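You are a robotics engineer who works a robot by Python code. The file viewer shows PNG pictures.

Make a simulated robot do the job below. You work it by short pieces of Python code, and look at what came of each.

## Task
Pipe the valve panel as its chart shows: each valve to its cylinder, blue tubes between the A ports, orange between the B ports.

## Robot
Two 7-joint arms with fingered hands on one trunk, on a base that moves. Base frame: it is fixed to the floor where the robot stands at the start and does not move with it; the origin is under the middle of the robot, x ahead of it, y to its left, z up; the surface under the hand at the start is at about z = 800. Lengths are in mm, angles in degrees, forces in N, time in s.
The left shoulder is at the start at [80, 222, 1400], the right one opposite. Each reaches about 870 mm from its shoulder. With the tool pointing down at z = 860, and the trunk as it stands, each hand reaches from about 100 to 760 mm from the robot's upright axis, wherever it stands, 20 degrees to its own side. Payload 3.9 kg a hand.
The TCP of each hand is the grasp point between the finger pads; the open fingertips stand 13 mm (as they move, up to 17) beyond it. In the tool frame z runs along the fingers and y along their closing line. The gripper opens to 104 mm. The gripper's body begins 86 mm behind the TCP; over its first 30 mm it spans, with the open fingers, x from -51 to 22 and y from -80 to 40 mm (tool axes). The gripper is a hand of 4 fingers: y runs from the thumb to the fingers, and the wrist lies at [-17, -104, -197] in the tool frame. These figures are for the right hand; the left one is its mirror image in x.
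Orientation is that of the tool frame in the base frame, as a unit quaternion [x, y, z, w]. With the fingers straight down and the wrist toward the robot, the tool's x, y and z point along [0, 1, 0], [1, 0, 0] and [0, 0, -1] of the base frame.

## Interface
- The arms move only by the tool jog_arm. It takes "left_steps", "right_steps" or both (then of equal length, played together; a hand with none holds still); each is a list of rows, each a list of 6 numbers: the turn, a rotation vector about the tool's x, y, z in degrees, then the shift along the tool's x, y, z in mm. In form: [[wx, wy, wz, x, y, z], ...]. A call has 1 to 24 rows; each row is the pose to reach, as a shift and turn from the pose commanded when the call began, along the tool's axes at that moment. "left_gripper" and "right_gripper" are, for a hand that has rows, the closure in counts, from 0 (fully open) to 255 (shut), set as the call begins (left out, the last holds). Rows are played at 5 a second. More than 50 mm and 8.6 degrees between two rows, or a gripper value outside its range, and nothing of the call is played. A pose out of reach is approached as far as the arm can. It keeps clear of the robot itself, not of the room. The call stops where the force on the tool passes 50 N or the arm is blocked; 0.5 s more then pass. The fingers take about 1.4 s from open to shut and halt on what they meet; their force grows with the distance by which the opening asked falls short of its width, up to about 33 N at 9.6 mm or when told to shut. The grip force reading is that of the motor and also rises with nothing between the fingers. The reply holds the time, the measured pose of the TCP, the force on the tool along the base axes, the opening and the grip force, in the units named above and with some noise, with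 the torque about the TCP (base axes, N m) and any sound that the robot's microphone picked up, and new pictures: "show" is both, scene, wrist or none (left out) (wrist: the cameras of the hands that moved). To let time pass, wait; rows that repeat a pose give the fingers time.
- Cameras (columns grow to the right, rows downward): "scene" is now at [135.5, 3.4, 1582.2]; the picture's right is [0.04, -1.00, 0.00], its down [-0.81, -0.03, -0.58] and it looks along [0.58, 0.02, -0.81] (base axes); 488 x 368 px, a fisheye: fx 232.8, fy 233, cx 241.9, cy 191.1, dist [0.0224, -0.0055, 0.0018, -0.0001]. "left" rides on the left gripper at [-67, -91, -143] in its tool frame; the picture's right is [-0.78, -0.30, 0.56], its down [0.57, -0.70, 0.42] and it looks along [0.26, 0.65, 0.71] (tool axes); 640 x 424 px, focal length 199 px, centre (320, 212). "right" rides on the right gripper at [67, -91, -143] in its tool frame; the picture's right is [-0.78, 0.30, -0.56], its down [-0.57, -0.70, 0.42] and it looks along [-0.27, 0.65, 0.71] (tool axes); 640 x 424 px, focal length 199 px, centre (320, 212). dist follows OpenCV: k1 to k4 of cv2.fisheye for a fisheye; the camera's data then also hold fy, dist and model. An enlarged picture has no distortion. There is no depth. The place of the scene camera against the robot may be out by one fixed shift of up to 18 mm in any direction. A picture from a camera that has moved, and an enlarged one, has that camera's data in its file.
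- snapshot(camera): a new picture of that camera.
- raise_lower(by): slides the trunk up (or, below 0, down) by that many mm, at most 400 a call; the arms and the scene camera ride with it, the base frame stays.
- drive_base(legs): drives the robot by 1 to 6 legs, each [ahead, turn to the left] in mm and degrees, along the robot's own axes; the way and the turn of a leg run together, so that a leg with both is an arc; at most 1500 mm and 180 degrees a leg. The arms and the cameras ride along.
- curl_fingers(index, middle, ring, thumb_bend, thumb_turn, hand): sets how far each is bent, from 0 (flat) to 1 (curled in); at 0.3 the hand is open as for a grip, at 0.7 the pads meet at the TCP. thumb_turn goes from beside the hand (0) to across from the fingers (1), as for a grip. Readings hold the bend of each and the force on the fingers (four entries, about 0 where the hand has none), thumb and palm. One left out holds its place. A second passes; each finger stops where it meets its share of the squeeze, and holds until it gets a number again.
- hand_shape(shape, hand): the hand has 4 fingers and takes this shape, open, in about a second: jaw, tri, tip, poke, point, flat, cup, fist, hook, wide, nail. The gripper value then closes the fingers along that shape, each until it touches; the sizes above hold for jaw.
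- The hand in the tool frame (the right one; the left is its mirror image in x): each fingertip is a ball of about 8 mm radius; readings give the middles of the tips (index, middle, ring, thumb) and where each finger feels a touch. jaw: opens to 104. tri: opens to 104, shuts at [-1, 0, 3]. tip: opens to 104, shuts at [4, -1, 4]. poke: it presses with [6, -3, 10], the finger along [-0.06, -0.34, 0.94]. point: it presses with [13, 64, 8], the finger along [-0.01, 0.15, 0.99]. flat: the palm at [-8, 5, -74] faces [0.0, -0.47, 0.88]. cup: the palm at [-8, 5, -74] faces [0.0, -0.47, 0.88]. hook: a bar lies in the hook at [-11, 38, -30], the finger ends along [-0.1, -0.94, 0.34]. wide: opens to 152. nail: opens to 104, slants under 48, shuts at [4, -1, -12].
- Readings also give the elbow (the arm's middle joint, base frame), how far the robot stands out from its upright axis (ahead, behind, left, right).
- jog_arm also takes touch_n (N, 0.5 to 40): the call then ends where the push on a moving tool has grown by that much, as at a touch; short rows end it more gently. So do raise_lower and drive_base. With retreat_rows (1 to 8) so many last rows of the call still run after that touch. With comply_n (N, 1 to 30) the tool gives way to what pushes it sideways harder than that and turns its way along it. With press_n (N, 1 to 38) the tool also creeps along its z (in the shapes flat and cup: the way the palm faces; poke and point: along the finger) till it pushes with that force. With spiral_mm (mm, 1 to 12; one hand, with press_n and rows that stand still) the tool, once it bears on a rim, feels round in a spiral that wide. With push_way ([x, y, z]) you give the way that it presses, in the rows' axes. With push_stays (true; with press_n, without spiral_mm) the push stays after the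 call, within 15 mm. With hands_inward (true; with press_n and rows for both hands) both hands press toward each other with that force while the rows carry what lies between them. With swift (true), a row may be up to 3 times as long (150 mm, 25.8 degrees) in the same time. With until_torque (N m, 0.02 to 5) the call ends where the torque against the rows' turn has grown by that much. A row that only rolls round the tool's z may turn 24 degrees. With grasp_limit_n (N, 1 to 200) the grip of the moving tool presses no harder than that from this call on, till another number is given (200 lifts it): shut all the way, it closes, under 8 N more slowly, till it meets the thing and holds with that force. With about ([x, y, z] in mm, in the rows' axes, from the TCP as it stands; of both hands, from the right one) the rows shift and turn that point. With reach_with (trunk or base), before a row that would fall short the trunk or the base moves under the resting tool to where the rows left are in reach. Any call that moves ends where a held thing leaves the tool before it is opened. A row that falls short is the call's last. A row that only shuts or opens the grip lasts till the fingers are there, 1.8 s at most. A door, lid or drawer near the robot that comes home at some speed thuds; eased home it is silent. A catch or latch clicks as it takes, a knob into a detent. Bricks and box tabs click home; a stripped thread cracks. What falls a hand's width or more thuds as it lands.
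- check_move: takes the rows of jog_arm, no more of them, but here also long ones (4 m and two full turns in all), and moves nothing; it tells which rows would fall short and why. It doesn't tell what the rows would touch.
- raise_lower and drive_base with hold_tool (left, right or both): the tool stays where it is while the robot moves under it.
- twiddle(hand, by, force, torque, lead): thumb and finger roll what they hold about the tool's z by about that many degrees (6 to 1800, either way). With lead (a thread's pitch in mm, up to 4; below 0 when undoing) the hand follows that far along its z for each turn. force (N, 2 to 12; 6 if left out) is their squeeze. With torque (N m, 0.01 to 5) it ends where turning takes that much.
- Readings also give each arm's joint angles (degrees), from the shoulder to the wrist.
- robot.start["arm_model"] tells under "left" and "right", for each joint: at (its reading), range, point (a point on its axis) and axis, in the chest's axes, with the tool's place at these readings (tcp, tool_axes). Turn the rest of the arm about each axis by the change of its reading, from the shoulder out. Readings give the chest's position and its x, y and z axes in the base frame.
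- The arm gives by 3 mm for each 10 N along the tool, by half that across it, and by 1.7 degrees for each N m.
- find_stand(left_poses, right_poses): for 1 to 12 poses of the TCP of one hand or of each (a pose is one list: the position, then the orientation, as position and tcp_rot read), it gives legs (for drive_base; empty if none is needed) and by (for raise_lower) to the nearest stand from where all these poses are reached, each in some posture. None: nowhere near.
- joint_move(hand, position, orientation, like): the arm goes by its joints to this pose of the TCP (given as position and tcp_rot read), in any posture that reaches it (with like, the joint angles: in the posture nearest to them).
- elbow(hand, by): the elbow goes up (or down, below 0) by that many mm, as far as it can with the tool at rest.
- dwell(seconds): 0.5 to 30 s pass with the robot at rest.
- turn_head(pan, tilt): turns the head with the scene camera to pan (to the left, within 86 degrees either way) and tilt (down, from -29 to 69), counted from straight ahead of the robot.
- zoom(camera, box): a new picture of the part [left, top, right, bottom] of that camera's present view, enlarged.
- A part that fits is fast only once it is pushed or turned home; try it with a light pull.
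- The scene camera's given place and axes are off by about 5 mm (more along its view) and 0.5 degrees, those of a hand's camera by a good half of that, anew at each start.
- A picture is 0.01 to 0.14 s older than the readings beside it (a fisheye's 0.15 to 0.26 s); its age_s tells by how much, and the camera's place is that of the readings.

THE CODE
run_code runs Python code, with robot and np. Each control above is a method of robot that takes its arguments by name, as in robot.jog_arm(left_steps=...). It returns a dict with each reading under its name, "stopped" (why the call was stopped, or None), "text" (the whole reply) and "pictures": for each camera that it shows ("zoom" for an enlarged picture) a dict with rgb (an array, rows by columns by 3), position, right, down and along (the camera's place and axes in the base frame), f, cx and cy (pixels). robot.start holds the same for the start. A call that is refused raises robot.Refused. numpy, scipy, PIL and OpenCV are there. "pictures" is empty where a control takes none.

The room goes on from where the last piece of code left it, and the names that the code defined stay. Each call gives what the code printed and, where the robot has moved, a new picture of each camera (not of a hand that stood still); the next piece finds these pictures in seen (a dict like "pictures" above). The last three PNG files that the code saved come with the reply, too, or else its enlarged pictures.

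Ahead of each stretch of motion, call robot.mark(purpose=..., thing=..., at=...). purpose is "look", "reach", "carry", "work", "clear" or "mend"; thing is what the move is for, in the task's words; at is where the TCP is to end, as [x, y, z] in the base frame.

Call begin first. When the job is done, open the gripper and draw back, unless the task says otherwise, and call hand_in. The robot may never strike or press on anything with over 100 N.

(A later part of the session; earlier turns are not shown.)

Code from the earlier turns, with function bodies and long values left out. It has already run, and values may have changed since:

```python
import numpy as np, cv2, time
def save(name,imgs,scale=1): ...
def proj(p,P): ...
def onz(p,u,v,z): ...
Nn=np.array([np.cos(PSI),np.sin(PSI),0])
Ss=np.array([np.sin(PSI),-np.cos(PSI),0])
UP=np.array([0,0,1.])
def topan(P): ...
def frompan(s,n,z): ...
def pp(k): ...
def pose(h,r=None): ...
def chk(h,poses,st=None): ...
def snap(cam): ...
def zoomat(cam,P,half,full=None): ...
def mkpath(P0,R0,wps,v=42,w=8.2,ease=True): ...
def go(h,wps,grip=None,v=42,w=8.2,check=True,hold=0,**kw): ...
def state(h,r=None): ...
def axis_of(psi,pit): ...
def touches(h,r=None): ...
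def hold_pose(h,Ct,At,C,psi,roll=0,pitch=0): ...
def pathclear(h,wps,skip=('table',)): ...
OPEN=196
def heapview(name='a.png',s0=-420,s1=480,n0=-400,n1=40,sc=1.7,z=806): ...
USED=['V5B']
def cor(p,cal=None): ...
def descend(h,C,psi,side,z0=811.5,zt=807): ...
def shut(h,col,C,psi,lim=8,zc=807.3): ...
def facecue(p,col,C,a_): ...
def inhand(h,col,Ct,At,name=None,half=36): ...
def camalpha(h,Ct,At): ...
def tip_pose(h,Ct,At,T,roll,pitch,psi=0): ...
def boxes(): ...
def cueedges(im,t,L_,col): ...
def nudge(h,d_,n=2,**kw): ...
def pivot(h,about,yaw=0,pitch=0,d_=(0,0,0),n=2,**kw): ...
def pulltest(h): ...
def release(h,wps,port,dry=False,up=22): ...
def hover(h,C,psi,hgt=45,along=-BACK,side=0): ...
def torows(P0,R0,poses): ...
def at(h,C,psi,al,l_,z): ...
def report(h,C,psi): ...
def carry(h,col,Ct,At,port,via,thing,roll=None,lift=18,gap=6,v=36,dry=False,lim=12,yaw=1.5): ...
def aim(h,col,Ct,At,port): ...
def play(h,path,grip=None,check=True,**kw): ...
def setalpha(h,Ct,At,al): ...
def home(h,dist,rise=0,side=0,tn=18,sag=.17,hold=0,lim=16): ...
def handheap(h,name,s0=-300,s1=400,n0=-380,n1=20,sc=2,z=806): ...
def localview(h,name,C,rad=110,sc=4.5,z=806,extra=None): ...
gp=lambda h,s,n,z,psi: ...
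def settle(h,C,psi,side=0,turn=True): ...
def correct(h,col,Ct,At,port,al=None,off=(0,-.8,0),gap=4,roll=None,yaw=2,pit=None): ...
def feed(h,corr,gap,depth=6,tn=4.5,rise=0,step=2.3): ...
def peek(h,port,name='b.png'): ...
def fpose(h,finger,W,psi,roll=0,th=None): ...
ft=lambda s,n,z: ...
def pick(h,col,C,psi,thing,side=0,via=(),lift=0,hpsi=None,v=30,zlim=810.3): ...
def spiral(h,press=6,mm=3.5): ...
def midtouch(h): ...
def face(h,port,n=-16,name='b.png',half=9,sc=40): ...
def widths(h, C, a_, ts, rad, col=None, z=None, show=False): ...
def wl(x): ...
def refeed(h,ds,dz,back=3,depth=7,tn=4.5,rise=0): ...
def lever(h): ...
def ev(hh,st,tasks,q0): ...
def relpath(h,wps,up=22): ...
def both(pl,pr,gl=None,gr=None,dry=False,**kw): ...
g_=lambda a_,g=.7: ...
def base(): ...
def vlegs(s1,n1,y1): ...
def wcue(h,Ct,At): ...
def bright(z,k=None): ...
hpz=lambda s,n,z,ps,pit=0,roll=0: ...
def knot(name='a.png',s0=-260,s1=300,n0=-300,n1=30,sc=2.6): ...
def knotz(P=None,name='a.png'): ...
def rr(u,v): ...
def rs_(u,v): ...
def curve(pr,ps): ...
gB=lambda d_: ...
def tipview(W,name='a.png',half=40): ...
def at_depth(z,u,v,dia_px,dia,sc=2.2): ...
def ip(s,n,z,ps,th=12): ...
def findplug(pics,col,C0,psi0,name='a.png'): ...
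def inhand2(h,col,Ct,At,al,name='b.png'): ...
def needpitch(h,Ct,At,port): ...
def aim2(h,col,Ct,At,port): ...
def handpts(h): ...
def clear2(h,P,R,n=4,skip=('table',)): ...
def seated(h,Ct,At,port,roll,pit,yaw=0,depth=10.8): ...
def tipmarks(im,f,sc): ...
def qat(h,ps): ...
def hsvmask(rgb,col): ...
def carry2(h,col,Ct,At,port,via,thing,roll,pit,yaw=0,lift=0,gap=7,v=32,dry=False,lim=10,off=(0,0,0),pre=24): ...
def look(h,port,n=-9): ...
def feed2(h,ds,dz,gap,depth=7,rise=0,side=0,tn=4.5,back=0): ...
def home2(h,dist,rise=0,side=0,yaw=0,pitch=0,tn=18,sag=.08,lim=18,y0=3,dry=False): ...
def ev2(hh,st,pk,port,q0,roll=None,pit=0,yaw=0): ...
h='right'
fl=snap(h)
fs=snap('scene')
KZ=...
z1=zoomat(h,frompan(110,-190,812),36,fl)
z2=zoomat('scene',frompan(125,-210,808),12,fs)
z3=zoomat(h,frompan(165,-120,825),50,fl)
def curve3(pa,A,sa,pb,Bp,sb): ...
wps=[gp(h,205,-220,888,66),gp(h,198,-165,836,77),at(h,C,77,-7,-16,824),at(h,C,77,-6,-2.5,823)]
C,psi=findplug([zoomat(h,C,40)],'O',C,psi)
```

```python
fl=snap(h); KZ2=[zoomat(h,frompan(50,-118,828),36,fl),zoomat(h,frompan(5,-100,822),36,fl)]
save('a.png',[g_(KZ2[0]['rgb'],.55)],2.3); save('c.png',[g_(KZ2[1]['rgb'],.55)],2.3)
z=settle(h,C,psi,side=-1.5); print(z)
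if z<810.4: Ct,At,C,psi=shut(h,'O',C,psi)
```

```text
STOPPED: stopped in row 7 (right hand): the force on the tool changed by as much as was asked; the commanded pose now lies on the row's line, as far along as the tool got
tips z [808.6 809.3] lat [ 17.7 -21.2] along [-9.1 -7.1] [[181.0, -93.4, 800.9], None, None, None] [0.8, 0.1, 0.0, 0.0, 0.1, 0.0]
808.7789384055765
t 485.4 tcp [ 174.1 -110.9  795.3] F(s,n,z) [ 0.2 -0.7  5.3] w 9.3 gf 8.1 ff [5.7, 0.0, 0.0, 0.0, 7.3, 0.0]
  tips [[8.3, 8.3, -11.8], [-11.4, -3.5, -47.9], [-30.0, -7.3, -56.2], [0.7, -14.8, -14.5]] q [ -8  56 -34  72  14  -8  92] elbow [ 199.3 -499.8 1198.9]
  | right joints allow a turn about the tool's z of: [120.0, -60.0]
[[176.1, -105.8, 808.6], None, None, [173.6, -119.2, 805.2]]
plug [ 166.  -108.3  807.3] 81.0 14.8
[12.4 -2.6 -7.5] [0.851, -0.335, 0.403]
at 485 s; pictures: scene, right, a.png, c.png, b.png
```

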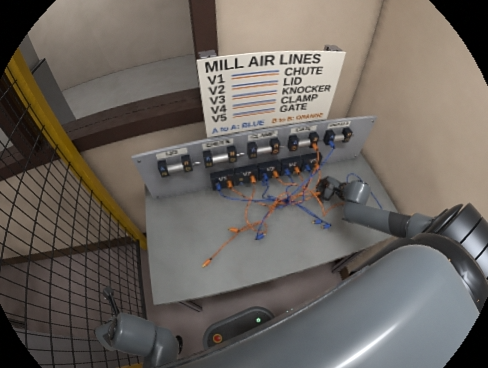

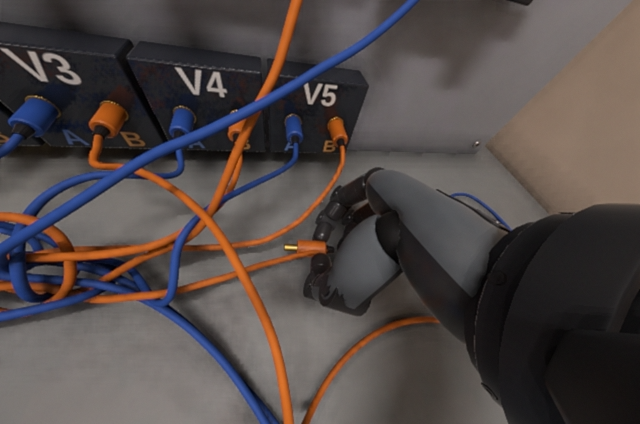

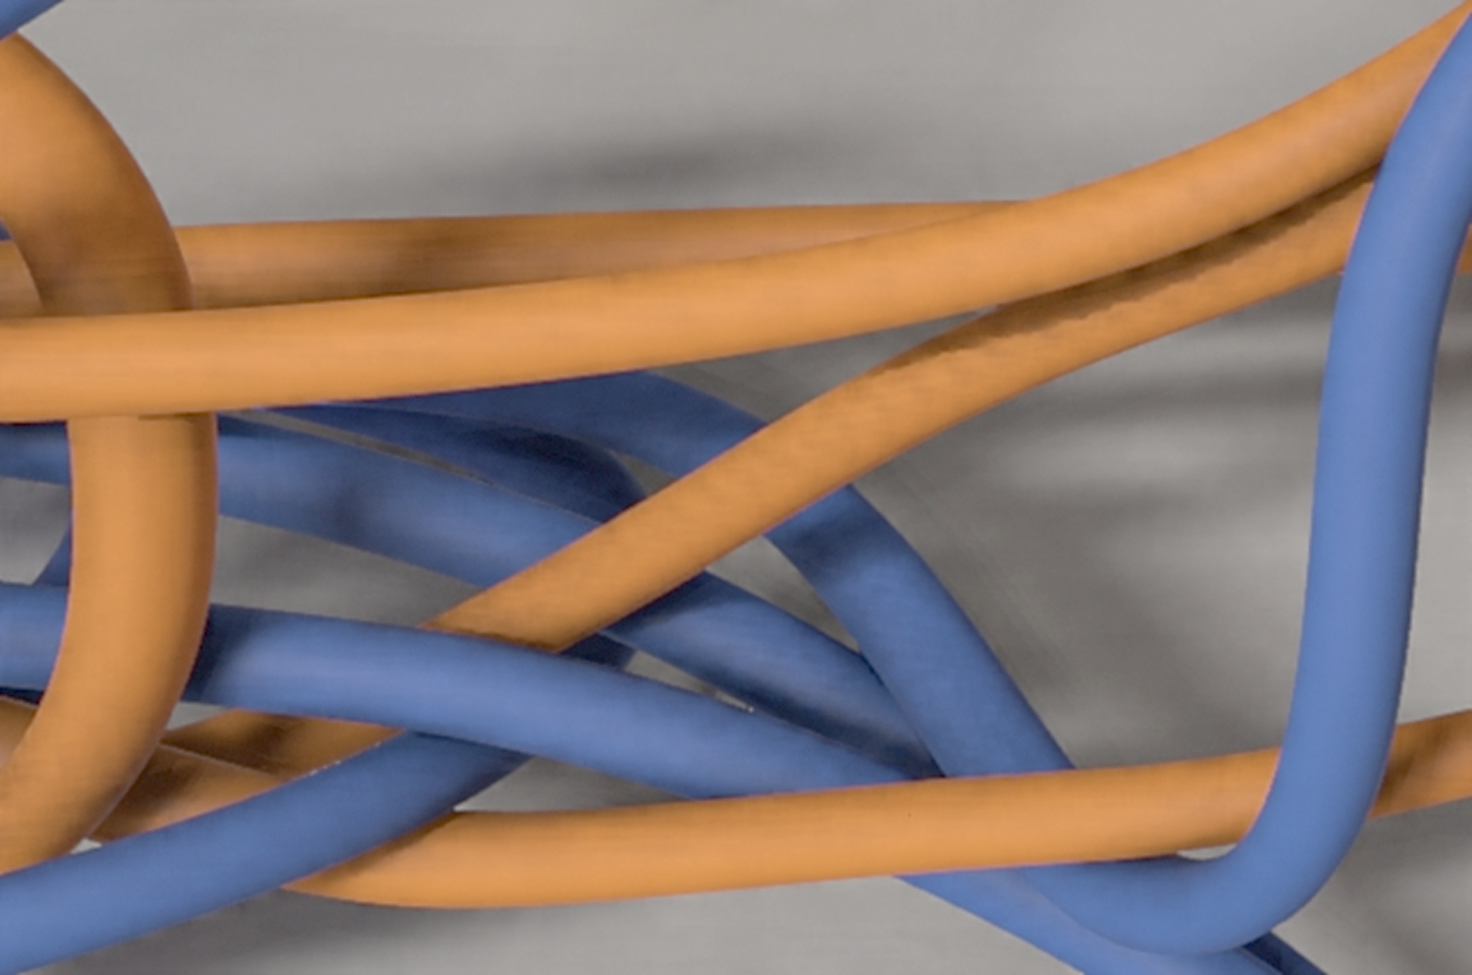

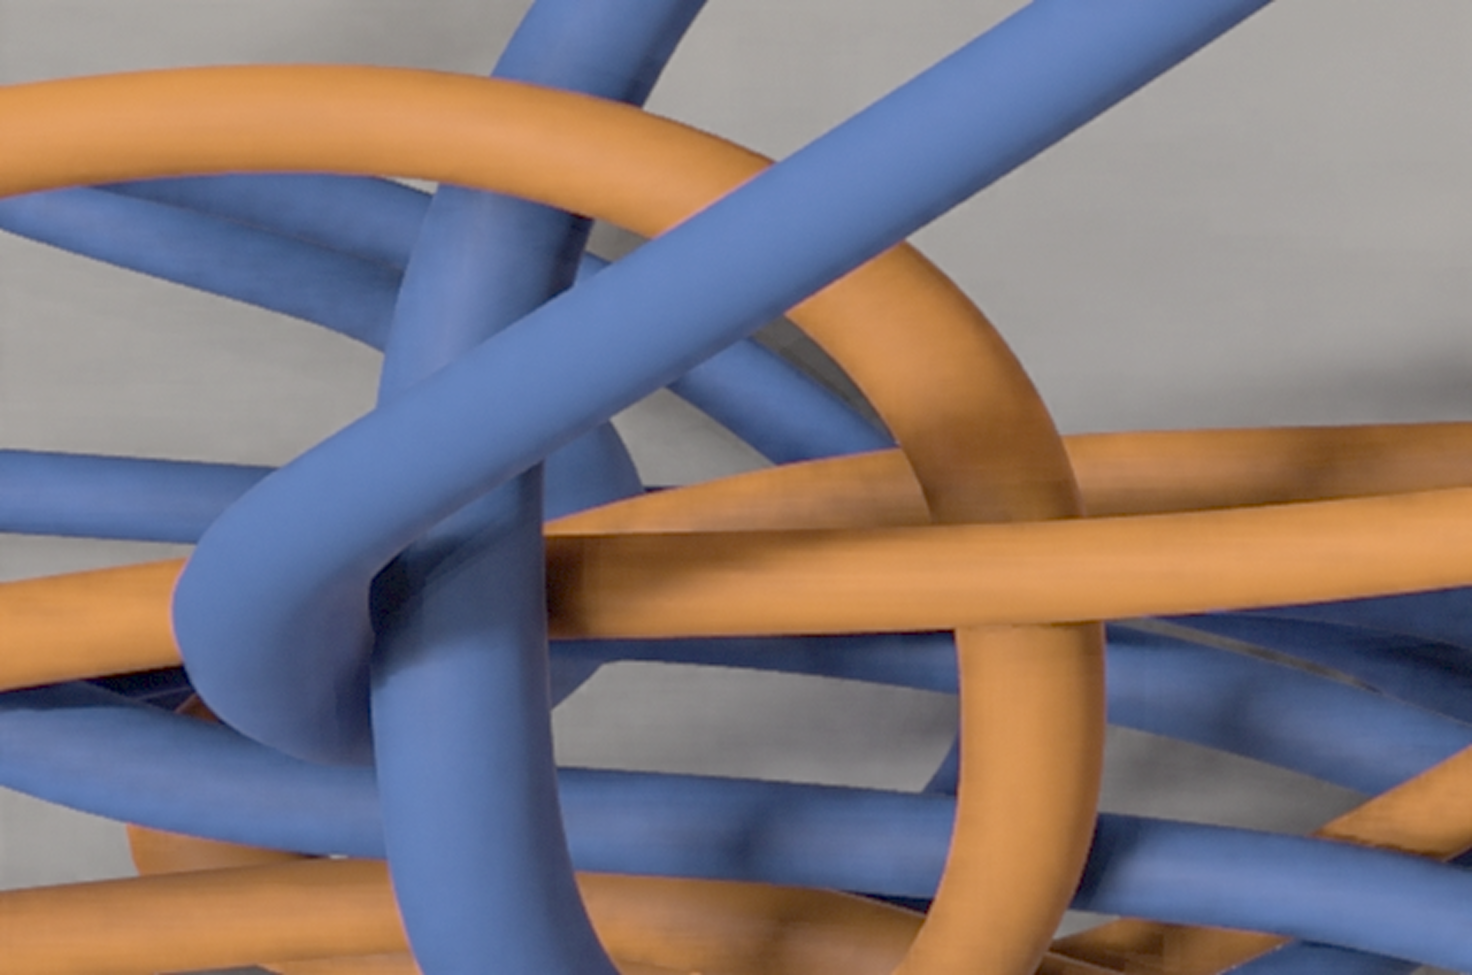

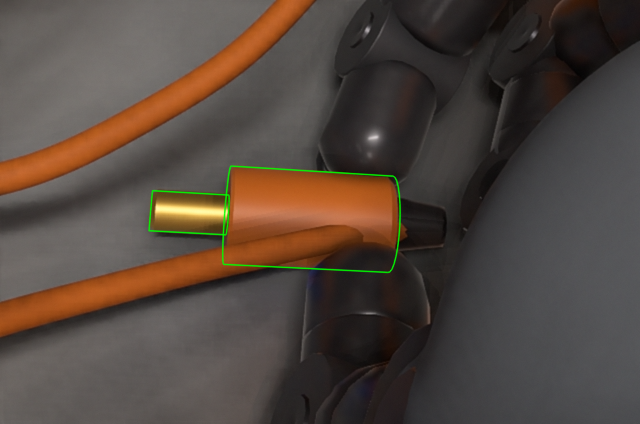

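```python
def c3(pa,A,sa,pb,Bp,sb,lo=799,hi=900):
    pa,pb=cor(pa),cor(pb); Bp=np.array(Bp,float)/sb; t=np.linspace(0,len(Bp)-1,400); Bd=np.c_[np.interp(t,range(len(Bp)),Bp[:,0]),np.interp(t,range(len(Bp)),Bp[:,1])]; out=[]
    for u,v in np.array(A,float)/sa:
        zs=np.arange(lo,hi,.25); W=np.array([onz(pa,u,v,z) for z in zs]); uv=proj(pb,W); d=np.linalg.norm(uv[:,None]-Bd[None],axis=2).min(1); i=d.argmin()
        out.append(topan(W[i]).round(0).tolist()+[round(float(d[i]),1)])
    return out
print('s1',c3(KZ2[0],[(1200,900),(1000,760),(850,540),(700,420),(500,385),(300,385)],2.3,KZ[0],[(1215,330),(1180,400),(1130,435),(950,450),(850,462),(720,505),(600,545),(510,580),(330,690),(220,780)],2.3))
print('s4 U',c3(KZ2[1],[(1400,900),(1150,860),(700,830),(300,800),(50,750)],2.3,KZ[0],[(1472,450),(1050,480),(800,535),(650,610),(500,680),(200,810),(0,850)],2.3))
print('s3',c3(KZ2[0],[(880,720),(650,590),(400,500),(230,460)],2.3,KZ[0],[(1472,490),(1050,500),(850,490),(720,530),(640,570),(520,620),(420,680),(200,860)],2.3))
print('R',c3(KZ2[1],[(130,195),(400,215),(590,275),(700,370),(840,455)],2.3,KZ[1],[(130,590),(440,535),(600,500),(760,475),(880,425),(1000,335),(1150,250)],2.3))
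print('B3',c3(KZ2[1],[(600,30),(500,230),(450,650),(470,850),(510,960)],2.3,KZ[0],[(330,30),(205,250),(240,370),(400,510),(520,640),(605,750)],2.3))
fl=snap(h); z_=zoomat(h,frompan(15,-112,822),55,fl); save('a.png',[g_(z_['rgb'],.5)],2.3); KZ3=z_
print(topan(cor(KZ2[0])['position']),topan(cor(z_)['position']))
```

```text
s1 [[73.0, -140.0, 826.0, 0.2], [63.0, -132.0, 825.0, 0.1], [51.0, -118.0, 820.0, 0.3], [40.0, -109.0, 814.0, 0.3], [33.0, -107.0, 818.0, 0.1], [28.0, -109.0, 825.0, 0.3]]
s4 U [[45.0, -128.0, 832.0, 0.4], [35.0, -125.0, 832.0, 0.5], [22.0, -123.0, 838.0, 0.4], [13.0, -122.0, 843.0, 0.3], [5.0, -119.0, 844.0, 0.5]]
s3 [[55.0, -128.0, 821.0, 0.3], [46.0, -122.0, 826.0, 0.3], [33.0, -115.0, 824.0, 0.4], [26.0, -113.0, 824.0, 0.4]]
R [[-27.0, -81.0, 822.0, 0.6], [-26.0, -76.0, 811.0, 0.2], [-21.0, -78.0, 805.0, 0.4], [-12.0, -85.0, 806.0, 0.4], [-5.0, -90.0, 804.0, 0.3]]
B3 [[29.0, -101.0, 866.0, 0.5], [29.0, -109.0, 865.0, 0.3], [28.0, -123.0, 858.0, 0.4], [27.0, -129.0, 853.0, 0.5], [27.0, -131.0, 848.0, 0.3]]
[ 132.8 -174.4  978.1] [ 133.6 -174.   963.3]
at 485 s; pictures: a.png
```

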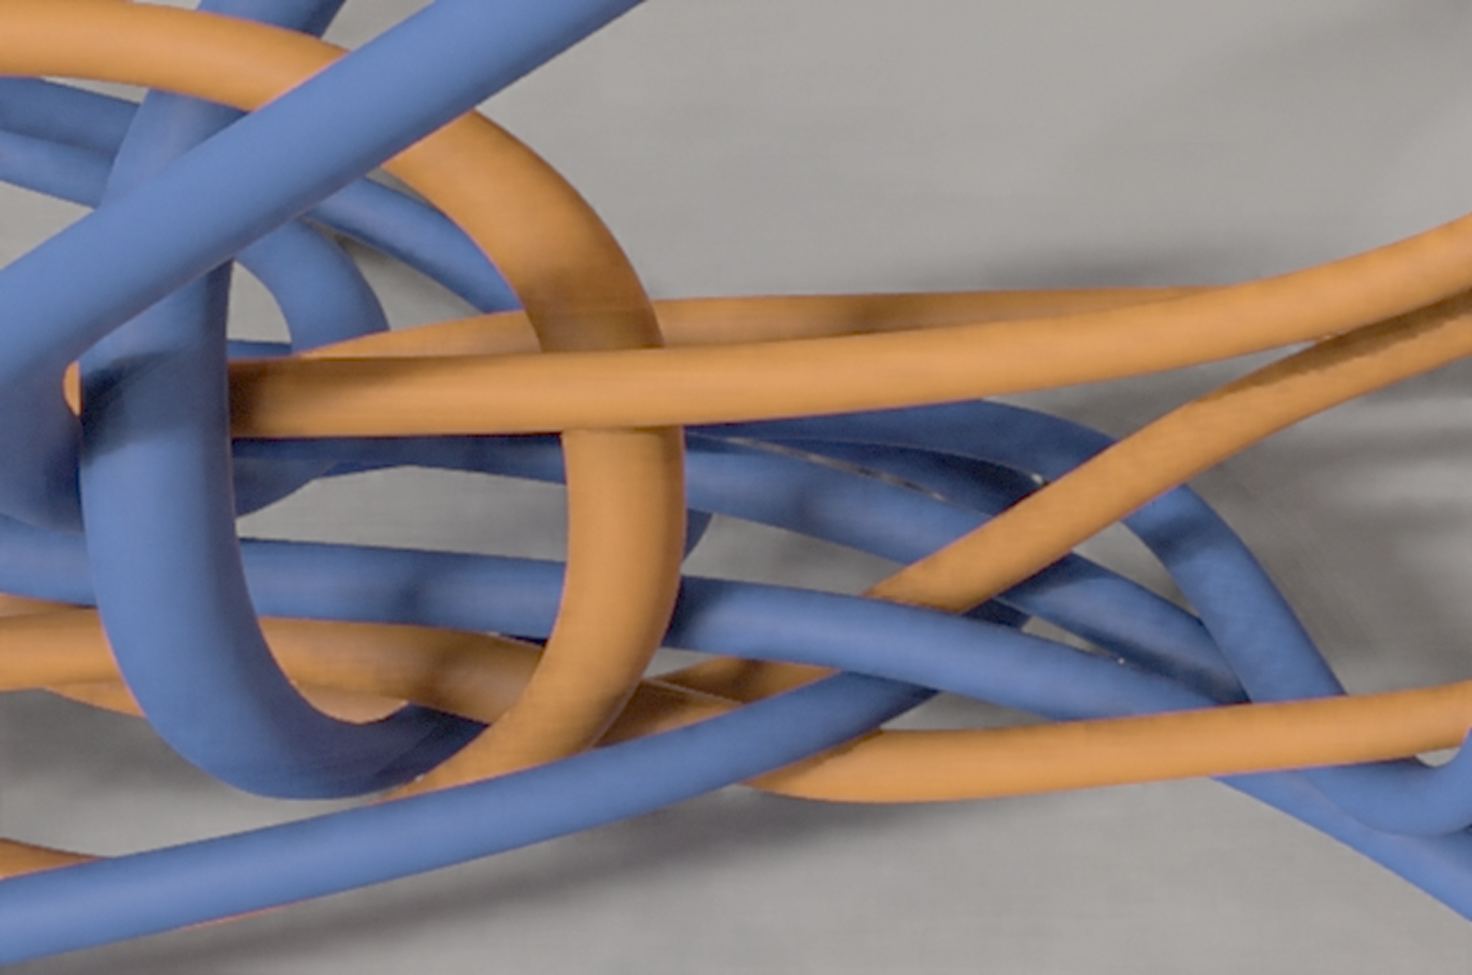

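```python
P,R=pose(h)
hp=lambda s,n,z,ps,roll=0,pit=0: hold_pose(h,Ct,At,frompan(s,n,z),ps,roll,pit)
wps=[(P+UP*12,R),hp(186,-128,832,58),hp(186,-150,875,26,5),hp(150,-140,930,8,16)]
path=mkpath(P,R,wps,v=26); print(len(path),chk(h,path),pathclear(h,wps))
robot.mark(purpose='carry',thing='orange plug of V4 to CLAMP B',at=(pp('CLB')-Nn*35).tolist())
r=play(h,path,grip=255,check=False,grasp_limit_n=10); state(h); print(touches(h))
P,R=pose(h); z_=zoomat(h,P+R@Ct,36); save('a.png',[g_(z_['rgb'],.6)],1.5)
heapview('b.png',-260,340,-320,30,2.4)
```

```text
12 ok (34.8, 'ixpip', 'plugV5B')
t 488.3 tcp [ 146.2 -150.3  916. ] F(s,n,z) [-0.3  0.9  0.2] w 4.2 gf 4.5 ff [6.3, 0.1, 0.1, 0.0, 4.6, 0.1]
  tips [[7.8, 8.4, -10.2], [-10.4, -2.0, -56.9], [-30.2, -5.5, -63.9], [-1.6, -15.0, -12.3]] q [-17  27   0 108   3 -85 126] elbow [ 108.2 -564.2 1123.5]
  | right joints allow a turn about the tool's z of: [70.0, -360.0]
[[154.1, -150.5, 926.1], None, None, [141.3, -151.8, 929.2]]
at 488 s; pictures: scene, right, a.png, b.png
```

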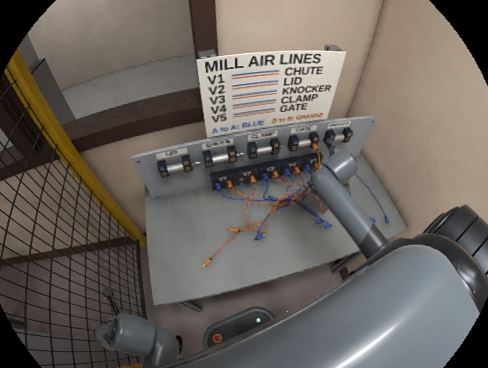

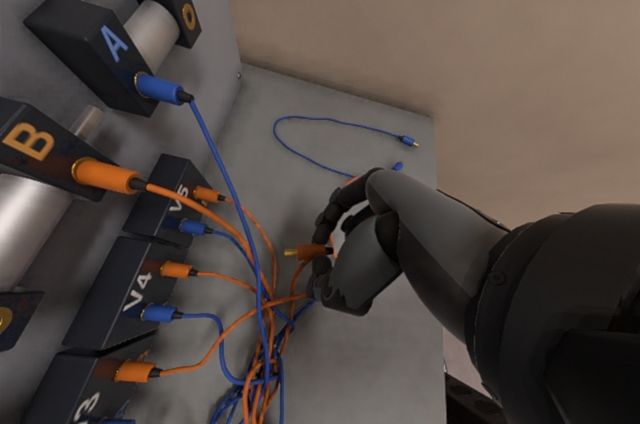

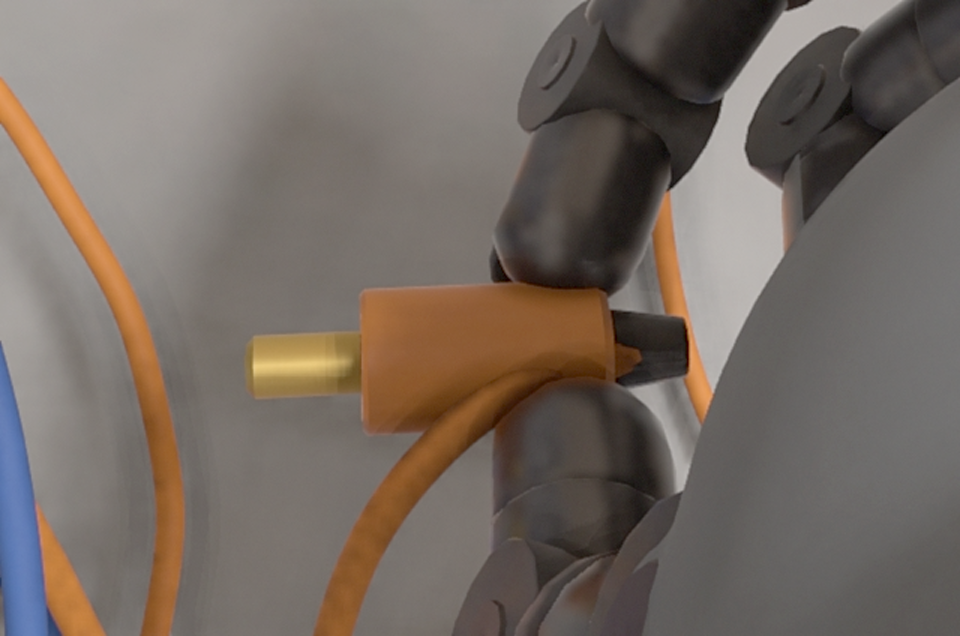

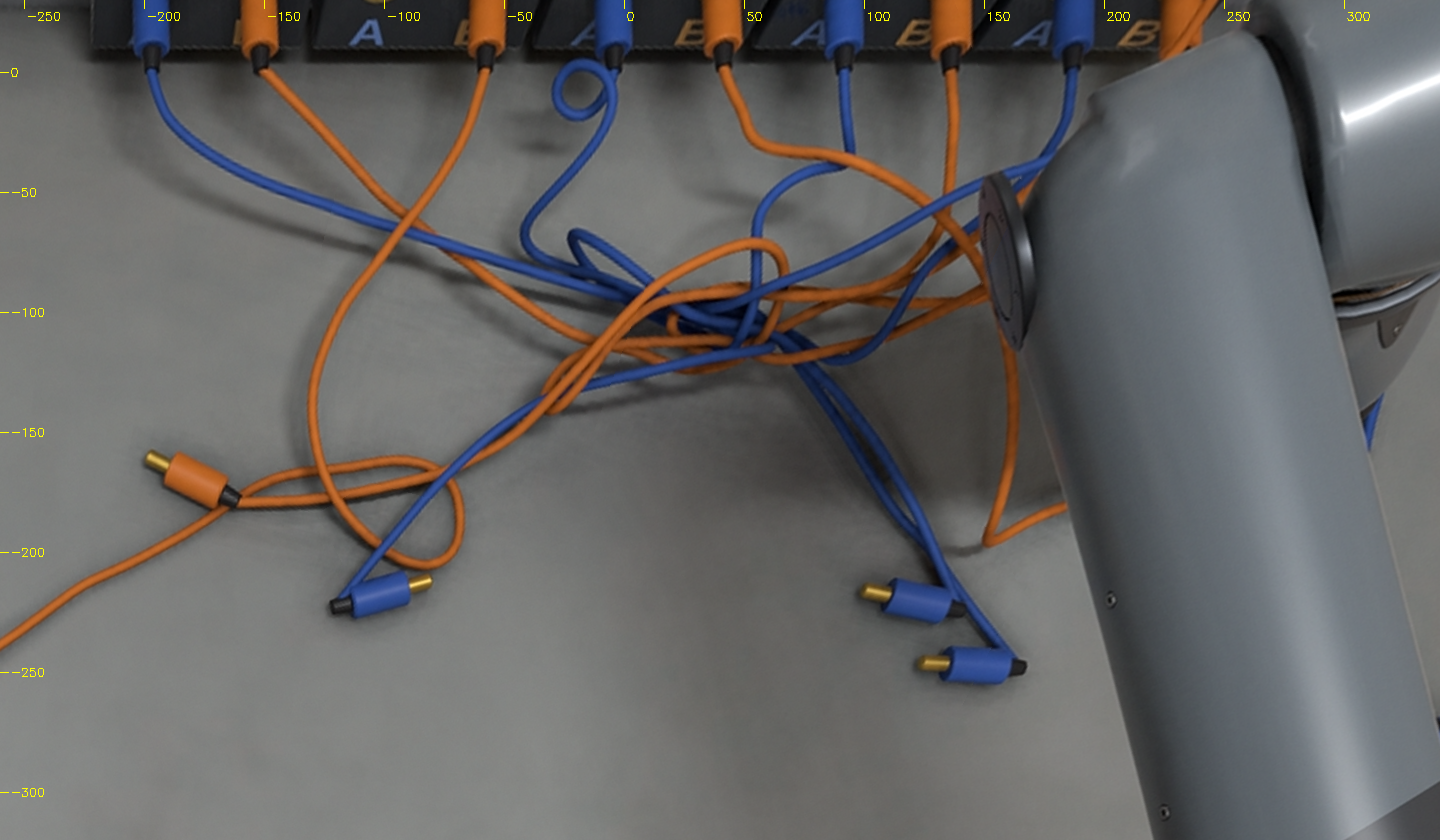

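```python
wps=[hp(95,-120,975,2,24),hp(25,-75,998,0,28)]
path=mkpath(*pose(h),wps,v=12); print(len(path),chk(h,path),pathclear(h,wps))
r=play(h,path,grip=255,check=False,grasp_limit_n=13,touch_n=4.5); state(h); print(touches(h))
P,R=pose(h); z_=zoomat(h,P+R@Ct,36); save('a.png',[g_(z_['rgb'],.6)],1.5)
heapview('b.png',-260,340,-320,30,2.4)
```

```text
15 ok (68.1, 'thip', 'CLB')
t 495.4 tcp [ 17.2 -80.2 988.9] F(s,n,z) [ 0.9 -0.8 -0.3] w 4.4 gf 12.9 ff [13.5, 0.1, 0.1, 0.0, 9.0, 0.1]
  tips [[7.8, 8.4, -10.2], [-10.4, -2.0, -56.9], [-30.2, -5.5, -63.9], [-2.4, -13.4, -13.1]] q [   2   18   -4  109    7 -106  138] elbow [  52.8 -471.9 1107.2]
  | right joints allow a turn about the tool's z of: [20.0, -360.0]
[[25.5, -80.5, 996.5], None, None, [14.1, -81.4, 1002.5]]
at 495 s; pictures: scene, right, a.png, b.png
```

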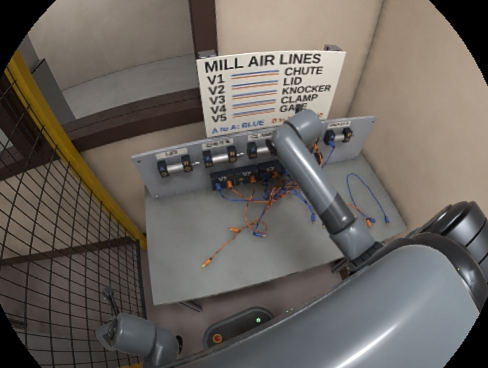

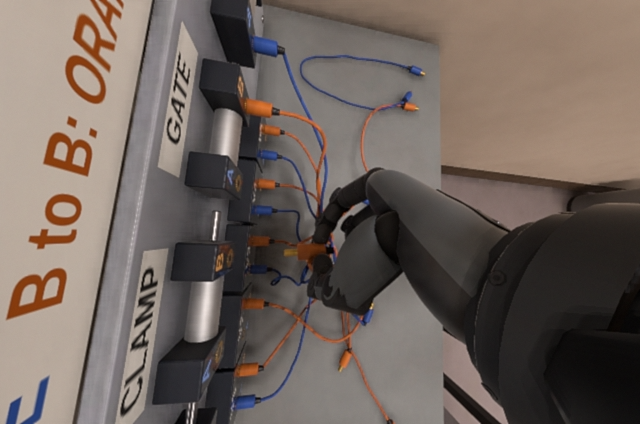

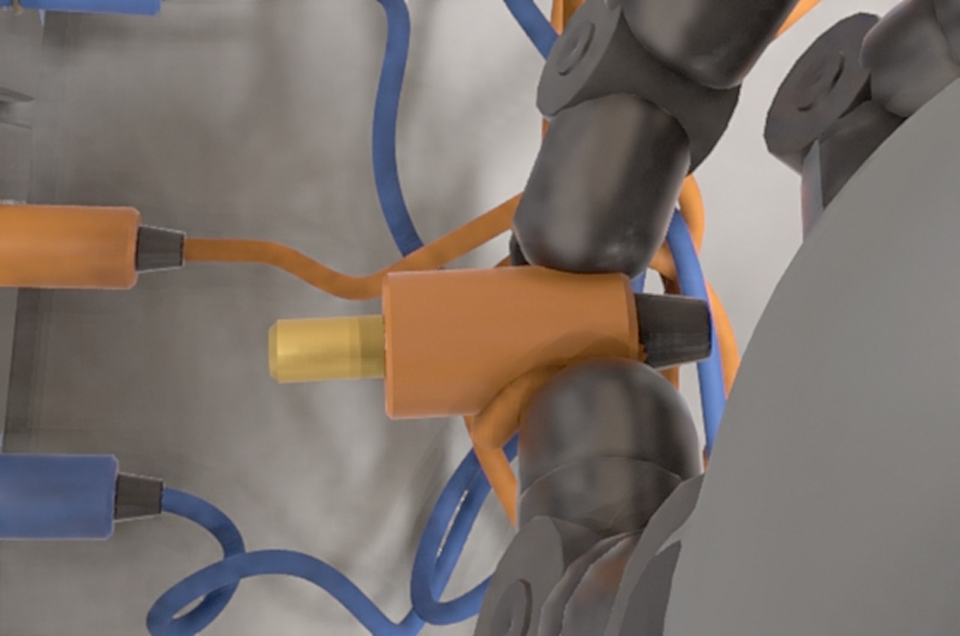

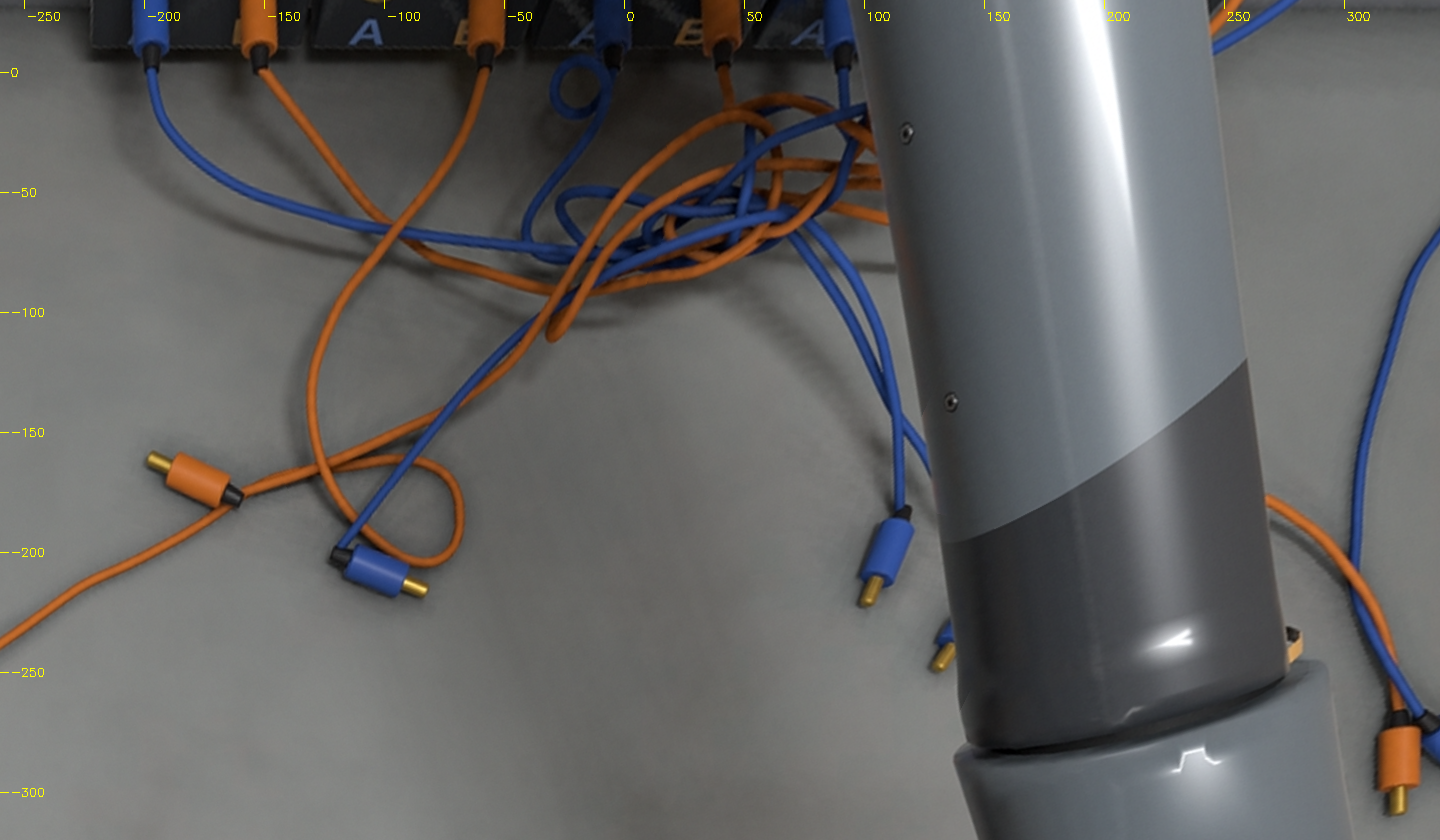

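```python
Ct,At=inhand2(h,'O',Ct,At,1.5,name='b.png'); print(Ct,At)
for roll in(28,):
    for pit,yaw in((0,-2),(2,-8)):
        ps=seated(h,Ct,At,'CLB',roll,pit,yaw); print(roll,pit,yaw,clear2(h,*ps,n=3),chk(h,[ps])[:90])
r=carry2(h,'O',Ct,At,'CLB',[],'orange plug of V4 to CLAMP B',roll=28,pit=0,yaw=-1,lim=13,off=(0,0,.8),v=14,gap=8)
if r is not None: look(h,'CLB')
```

```text
C [ 22.2 -74.5 999.1] psi 5.5 pit -1.2 cost 28.5 tip [ 20.  -51.9 998.6] pinch at -6.2
[ 9.3 -3.2 -8. ] [ 0.8 -0.4  0.5]
28 0 -2 [(0.9, 'thip', 'CLAbar'), (5.9, 'thip', 'CLB'), (9.6, 'thmid', 'CLB')] ok
28 2 -8 [(-1.2, 'thip', 'CLAbar'), (3.9, 'thip', 'CLB'), (8.8, 'thmid', 'CLB')] ok
rows 5 clear (20.2, 'thip', 'CLAbar') ok
t 496.9 tcp [  5.2 -36.9 966.8] F(s,n,z) [ 0.5 -0.9 -1.8] w 4.1 gf 11.2 ff [9.6, 0.0, 0.0, 0.0, 5.6, 0.0]
  tips [[7.8, 8.4, -10.2], [-10.4, -2.0, -56.9], [-29.6, -4.2, -64.8], [-0.8, -13.5, -12.8]] q [   9   17   -5   97    5 -101  145] elbow [  34.  -434.2 1112. ]
  | right joints allow a turn about the tool's z of: [40.0, -360.0]
port [ 10.1  -0.2 975.3] cam [  26.1  -14.2 1148.2] view dir (s,z) [0.09, 1.0] midtouch [  7.5 -37.7 976.3] level alpha at n=-7: -2.4, n=-18: 1.3
at 497 s; pictures: scene, right, b.png, a.png
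```

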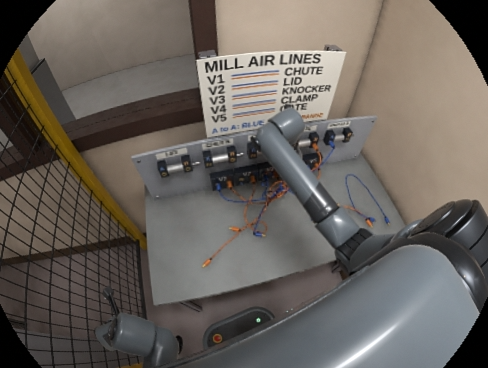

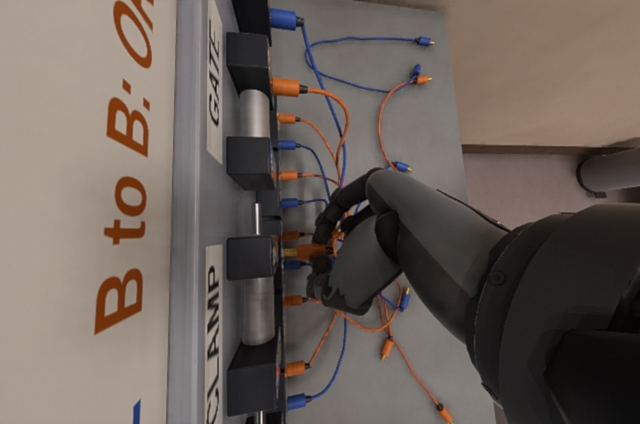

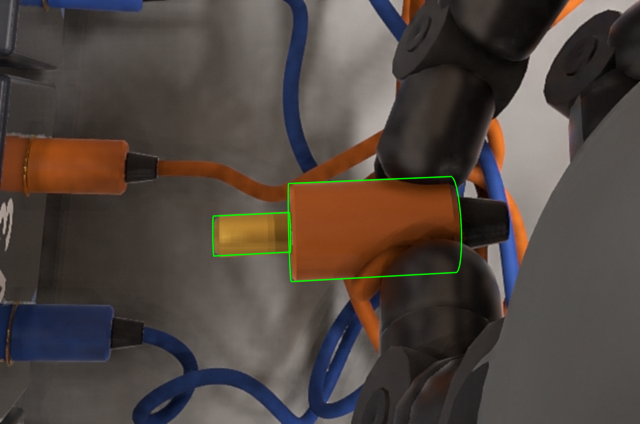

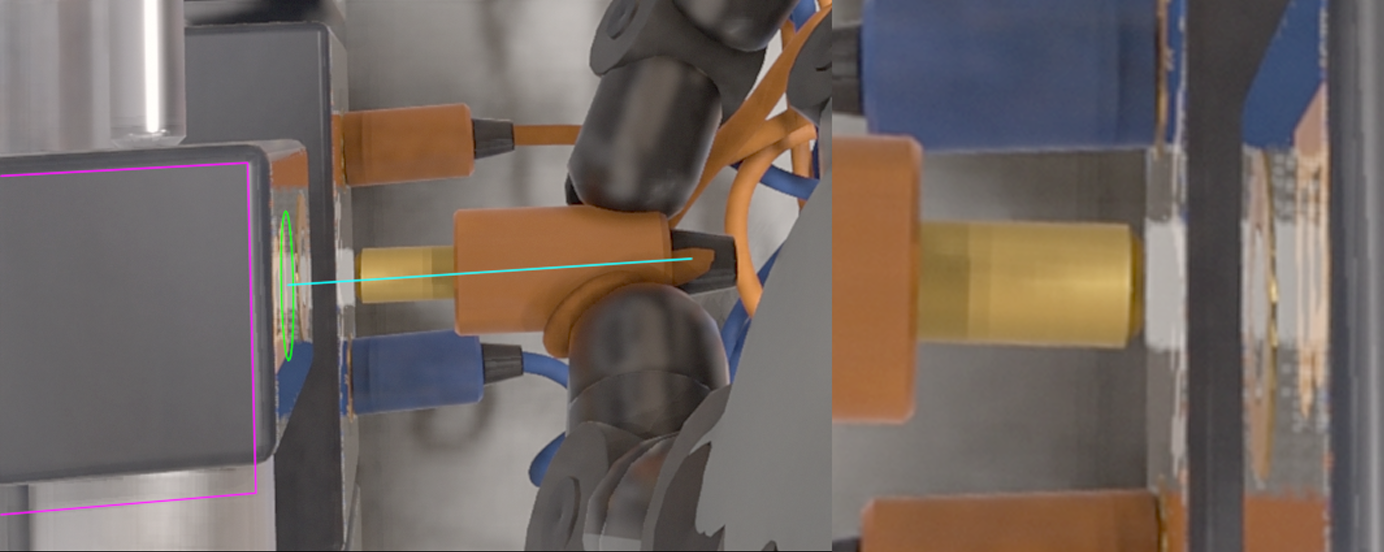

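```python
fl=snap(h)
for k in('GAB',):
    Cf=pp(k); z=cor(zoomat(h,Cf-Nn*12,36,fl)); b=widths(h,Cf,Nn,(-18,-6),6.93,z=z); print(k,np.round(np.median(b[1]),2),round(b[2],1),b[0])
Cf=pp('CLB')-Nn*17; z=cor(zoomat(h,Cf,36,fl)); b=widths(h,Cf+Ss*.3,axis_of(-1.5,0),(-6,-1.5),6.93,z=z); print('held',np.round(np.median(b[1]),2),round(b[2],1),b[0])
robot.mark(purpose='work',thing='push orange plug into CLAMP B',at=(pose(h)[0]+Nn*17).tolist())
d=feed2(h,1.6,.9,5.8,depth=7,rise=-.3,side=.3); print(d); look(h,'CLB')
```

```text
GAB 13.78 218.8 [-0.1 -0.2 -0.3 -0.4]
held 14.19 173.6 [0.6 0.6 0.1 0.1]
STOPPED: stopped in row 8 (right hand): the force on the tool changed by as much as was asked; the commanded pose now lies on the row's line, as far along as the tool got
t 499.2 tcp [  7.6 -26.8 967.4] F(s,n,z) [ 0.1 -2.5  0.2] w 2.7 gf 13.6 ff [13.5, 0.1, 0.0, 0.0, 9.3, 0.0]
  tips [[7.6, 6.6, -10.8], [-10.4, -2.0, -56.9], [-29.6, -4.2, -64.8], [-2.4, -13.0, -13.1]] q [  11   17   -5   95    6 -100  144] elbow [  32.4 -426.4 1114. ]
  | right joints allow a turn about the tool's z of: [50.0, -360.0]
  | stopped in row 8 (right hand): the force on the tool changed by as much as was asked; the commanded pose now lies on the row's line, as far along as the tool got
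moved [ 2.5 10.1  0.6] [[15.2, -28.6, 973.6], None, None, [3.8, -26.5, 977.7]]
4.2915119858721065
port [ 10.1  -0.2 975.3] cam [  27.5   -5.1 1148.9] view dir (s,z) [0.1, 1.0] midtouch [  9.5 -27.6 975.7] level alpha at n=-7: 0.6, n=-18: 4.2
at 499 s; pictures: scene, right, a.png
```

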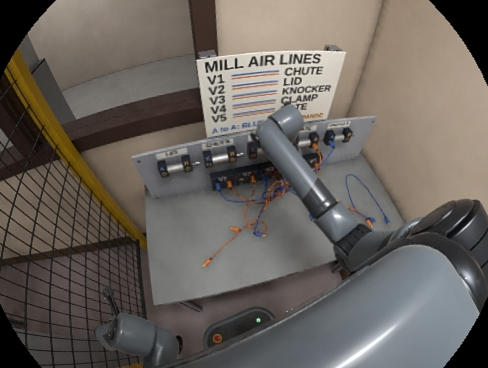

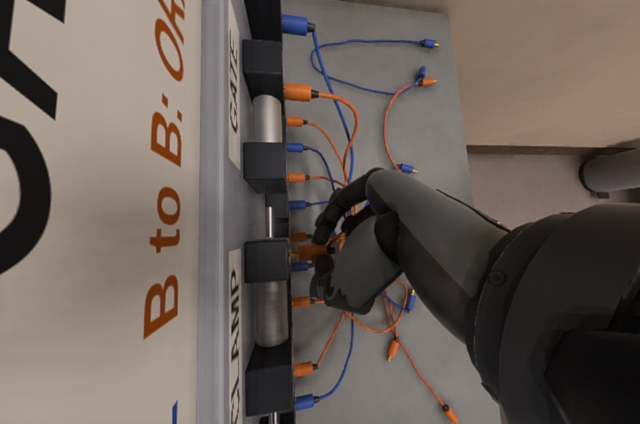

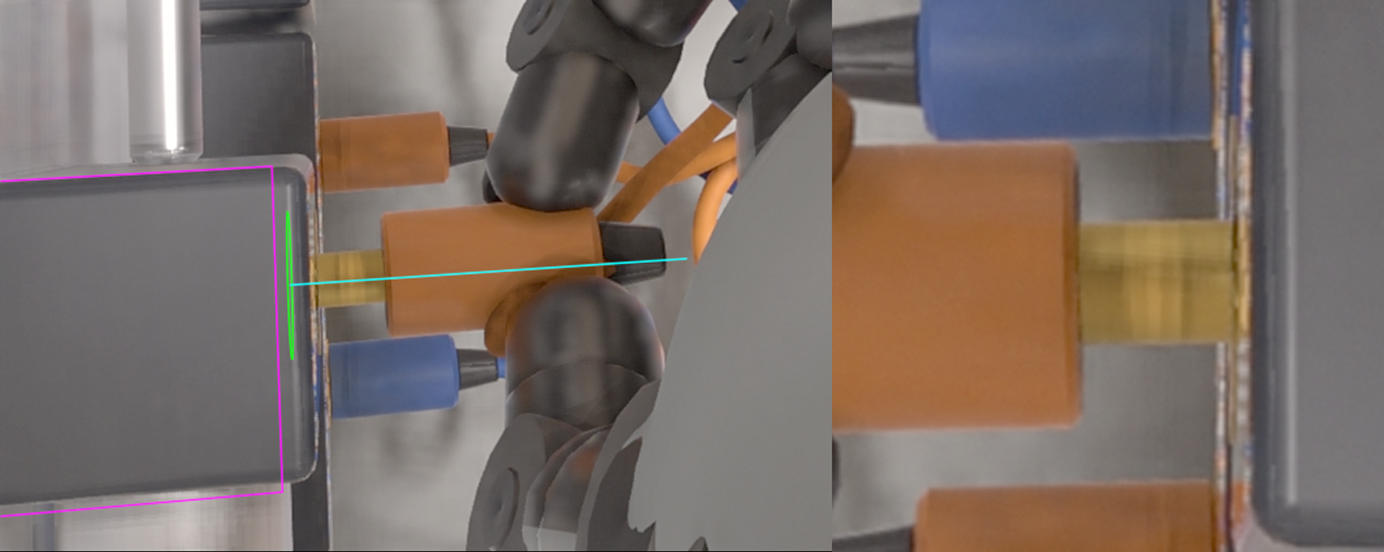

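```python
ok=home2(h,17.5,rise=-.6,side=0,yaw=-5,pitch=0,tn=16)
if ok: print('holds',pulltest(h))
look(h,'CLB')
```

```text
ok end clear [(0.7, 'thip', 'CLAbar'), (2.9, 'thip', 'CLB'), (10.1, 'thmid', 'CLB')]
t 501.4 tcp [  8.5 -17.4 966.6] F(s,n,z) [ -0.  -14.4  -1.7] w 1.2 gf 17.5 ff [19.4, 0.1, 0.0, 0.0, 15.0, 0.0]
  tips [[7.6, 6.6, -10.8], [-10.4, -2.0, -56.9], [-29.6, -4.2, -64.8], [-5.7, -11.9, -14.2]] q [  14   16   -4   90    4 -101  148] elbow [  24.7 -409.  1118.5]
  | right joints allow a turn about the tool's z of: [100.0, -360.0]
  | heard: snap
moved [ 0.8  9.5 -0.8] turn [-0.3  0.  -4.9] [[15.3, -20.0, 972.6], None, None, [4.4, -19.7, 976.2]]
F [ -0.  -14.4  -1.7] T [0.09, -0.01, 0.02] acts at (ds,dz) from tcp -1.0 7.0
pull: F [ 2.6  1.9 -3.3] moved [-1.2  0.4  0.6] []
holds True
port [ 10.1  -0.2 975.3] cam [  29.     3.5 1149.3] view dir (s,z) [0.11, 0.99] midtouch [  8.4 -18.2 975.5] level alpha at n=-7: 3.4, n=-18: 7.0
at 502 s; pictures: scene, right, a.png
```

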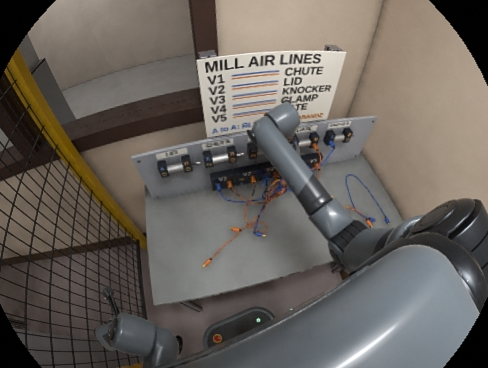

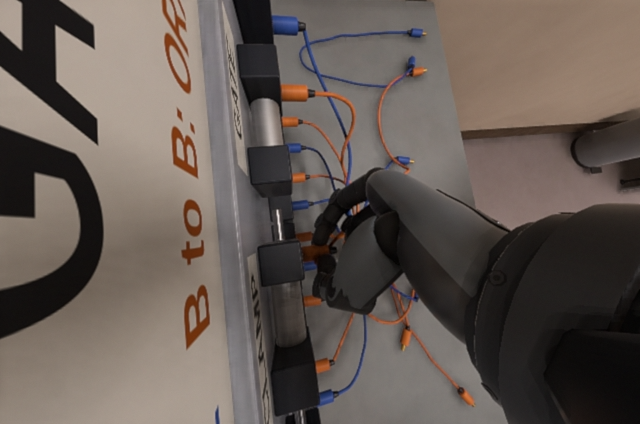

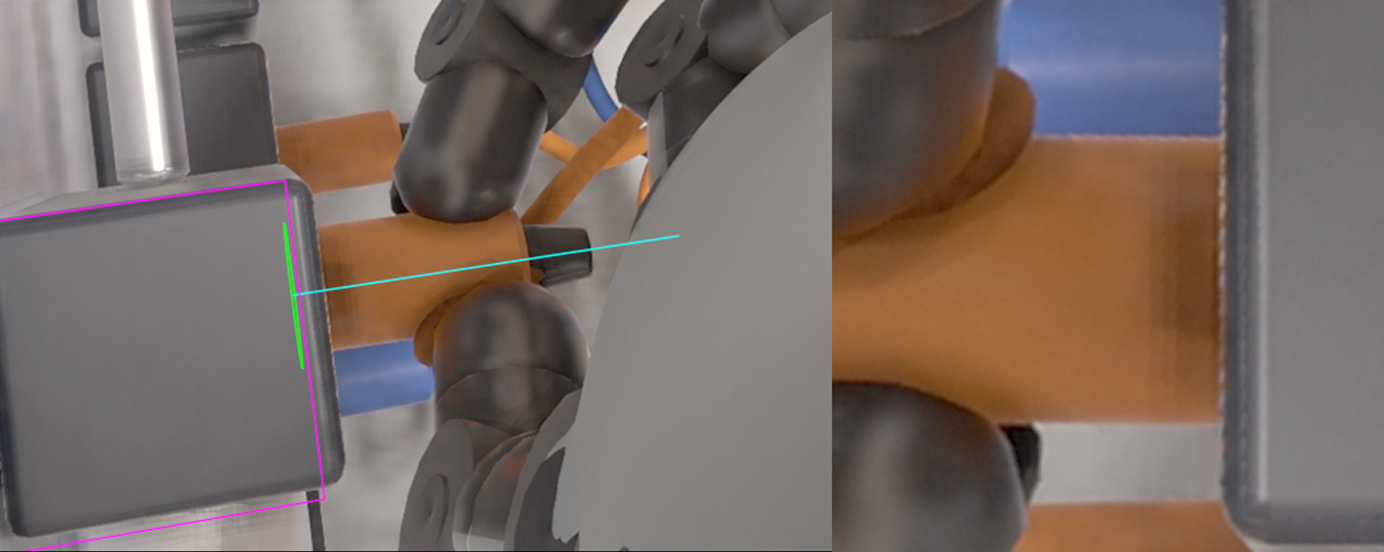

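```python
USED.append('CLB')
P,R=pose(h)
wps=[(P+UP*9-Nn*12+Ss*1,R),(P+UP*24-Nn*48+Ss*8,R),gp(h,70,-190,985,45),gp(h,125,-245,905,125)]
path=[(P-Ss*1.5,R),(P-Ss*3+UP*1.5,R)]+mkpath(P-Ss*3+UP*1.5,R,wps)
print([clear2(h,*p,n=1)[0] for p in path[:5]],chk(h,path),len(path))
robot.mark(purpose='clear',thing='plug in CLAMP B',at=wps[1][0].tolist())
r=play(h,path[:6],grip=180); state(h)
if not r['stopped']:
    robot.mark(purpose='reach',thing='free plug of the blue V5 tube',at=frompan(135,-230,807).tolist())
    r=play(h,path[6:],grip=OPEN); state(h)
    _=localview(h,'a.png',frompan(120,-200,806),rad=110,sc=4.5)
    heapview('b.png',-260,340,-320,30,2.4)
```

```text
[(-0.5, 'thip', 'CLAbar'), (-0.4, 'thip', 'CLAbar'), (19.6, 'thip', 'CLB'), (46.1, 'thip', 'CLB'), (62.2, 'thip', 'CLB')] ok 22
t 504.4 tcp [  30.9 -116.2  989.4] F(s,n,z) [-0.2  0.7  0.7] w 31.3 gf 0.0 ff [0.0, 0.1, 0.0, 0.0, 0.0, 0.0]
  tips [[8.7, 21.5, -12.0], [-11.0, -3.7, -45.1], [-30.1, -7.7, -53.6], [1.3, -23.8, -12.8]] q [  -8   21   -8  118    0 -101  135] elbow [  74.1 -522.1 1110.1]
  | right joints allow a turn about the tool's z of: [40.0, -360.0]
t 508.5 tcp [ 122.  -243.7  892. ] F(s,n,z) [-0.4 -0.8 -0.1] w 24.4 gf 0.0 ff [0.0, 0.1, 0.0, 0.0, 0.0, 0.1]
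  tips [[8.3, 19.0, -12.7], [-11.3, -4.2, -46.4], [-30.1, -7.7, -53.6], [1.4, -20.6, -13.3]] q [-21  89 -44  98  11  19  80] elbow [ 260.5 -499.2 1355.1]
  | right joints allow a turn about the tool's z of: [170.0, -310.0]
at 509 s; pictures: scene, right, a.png, b.png
```

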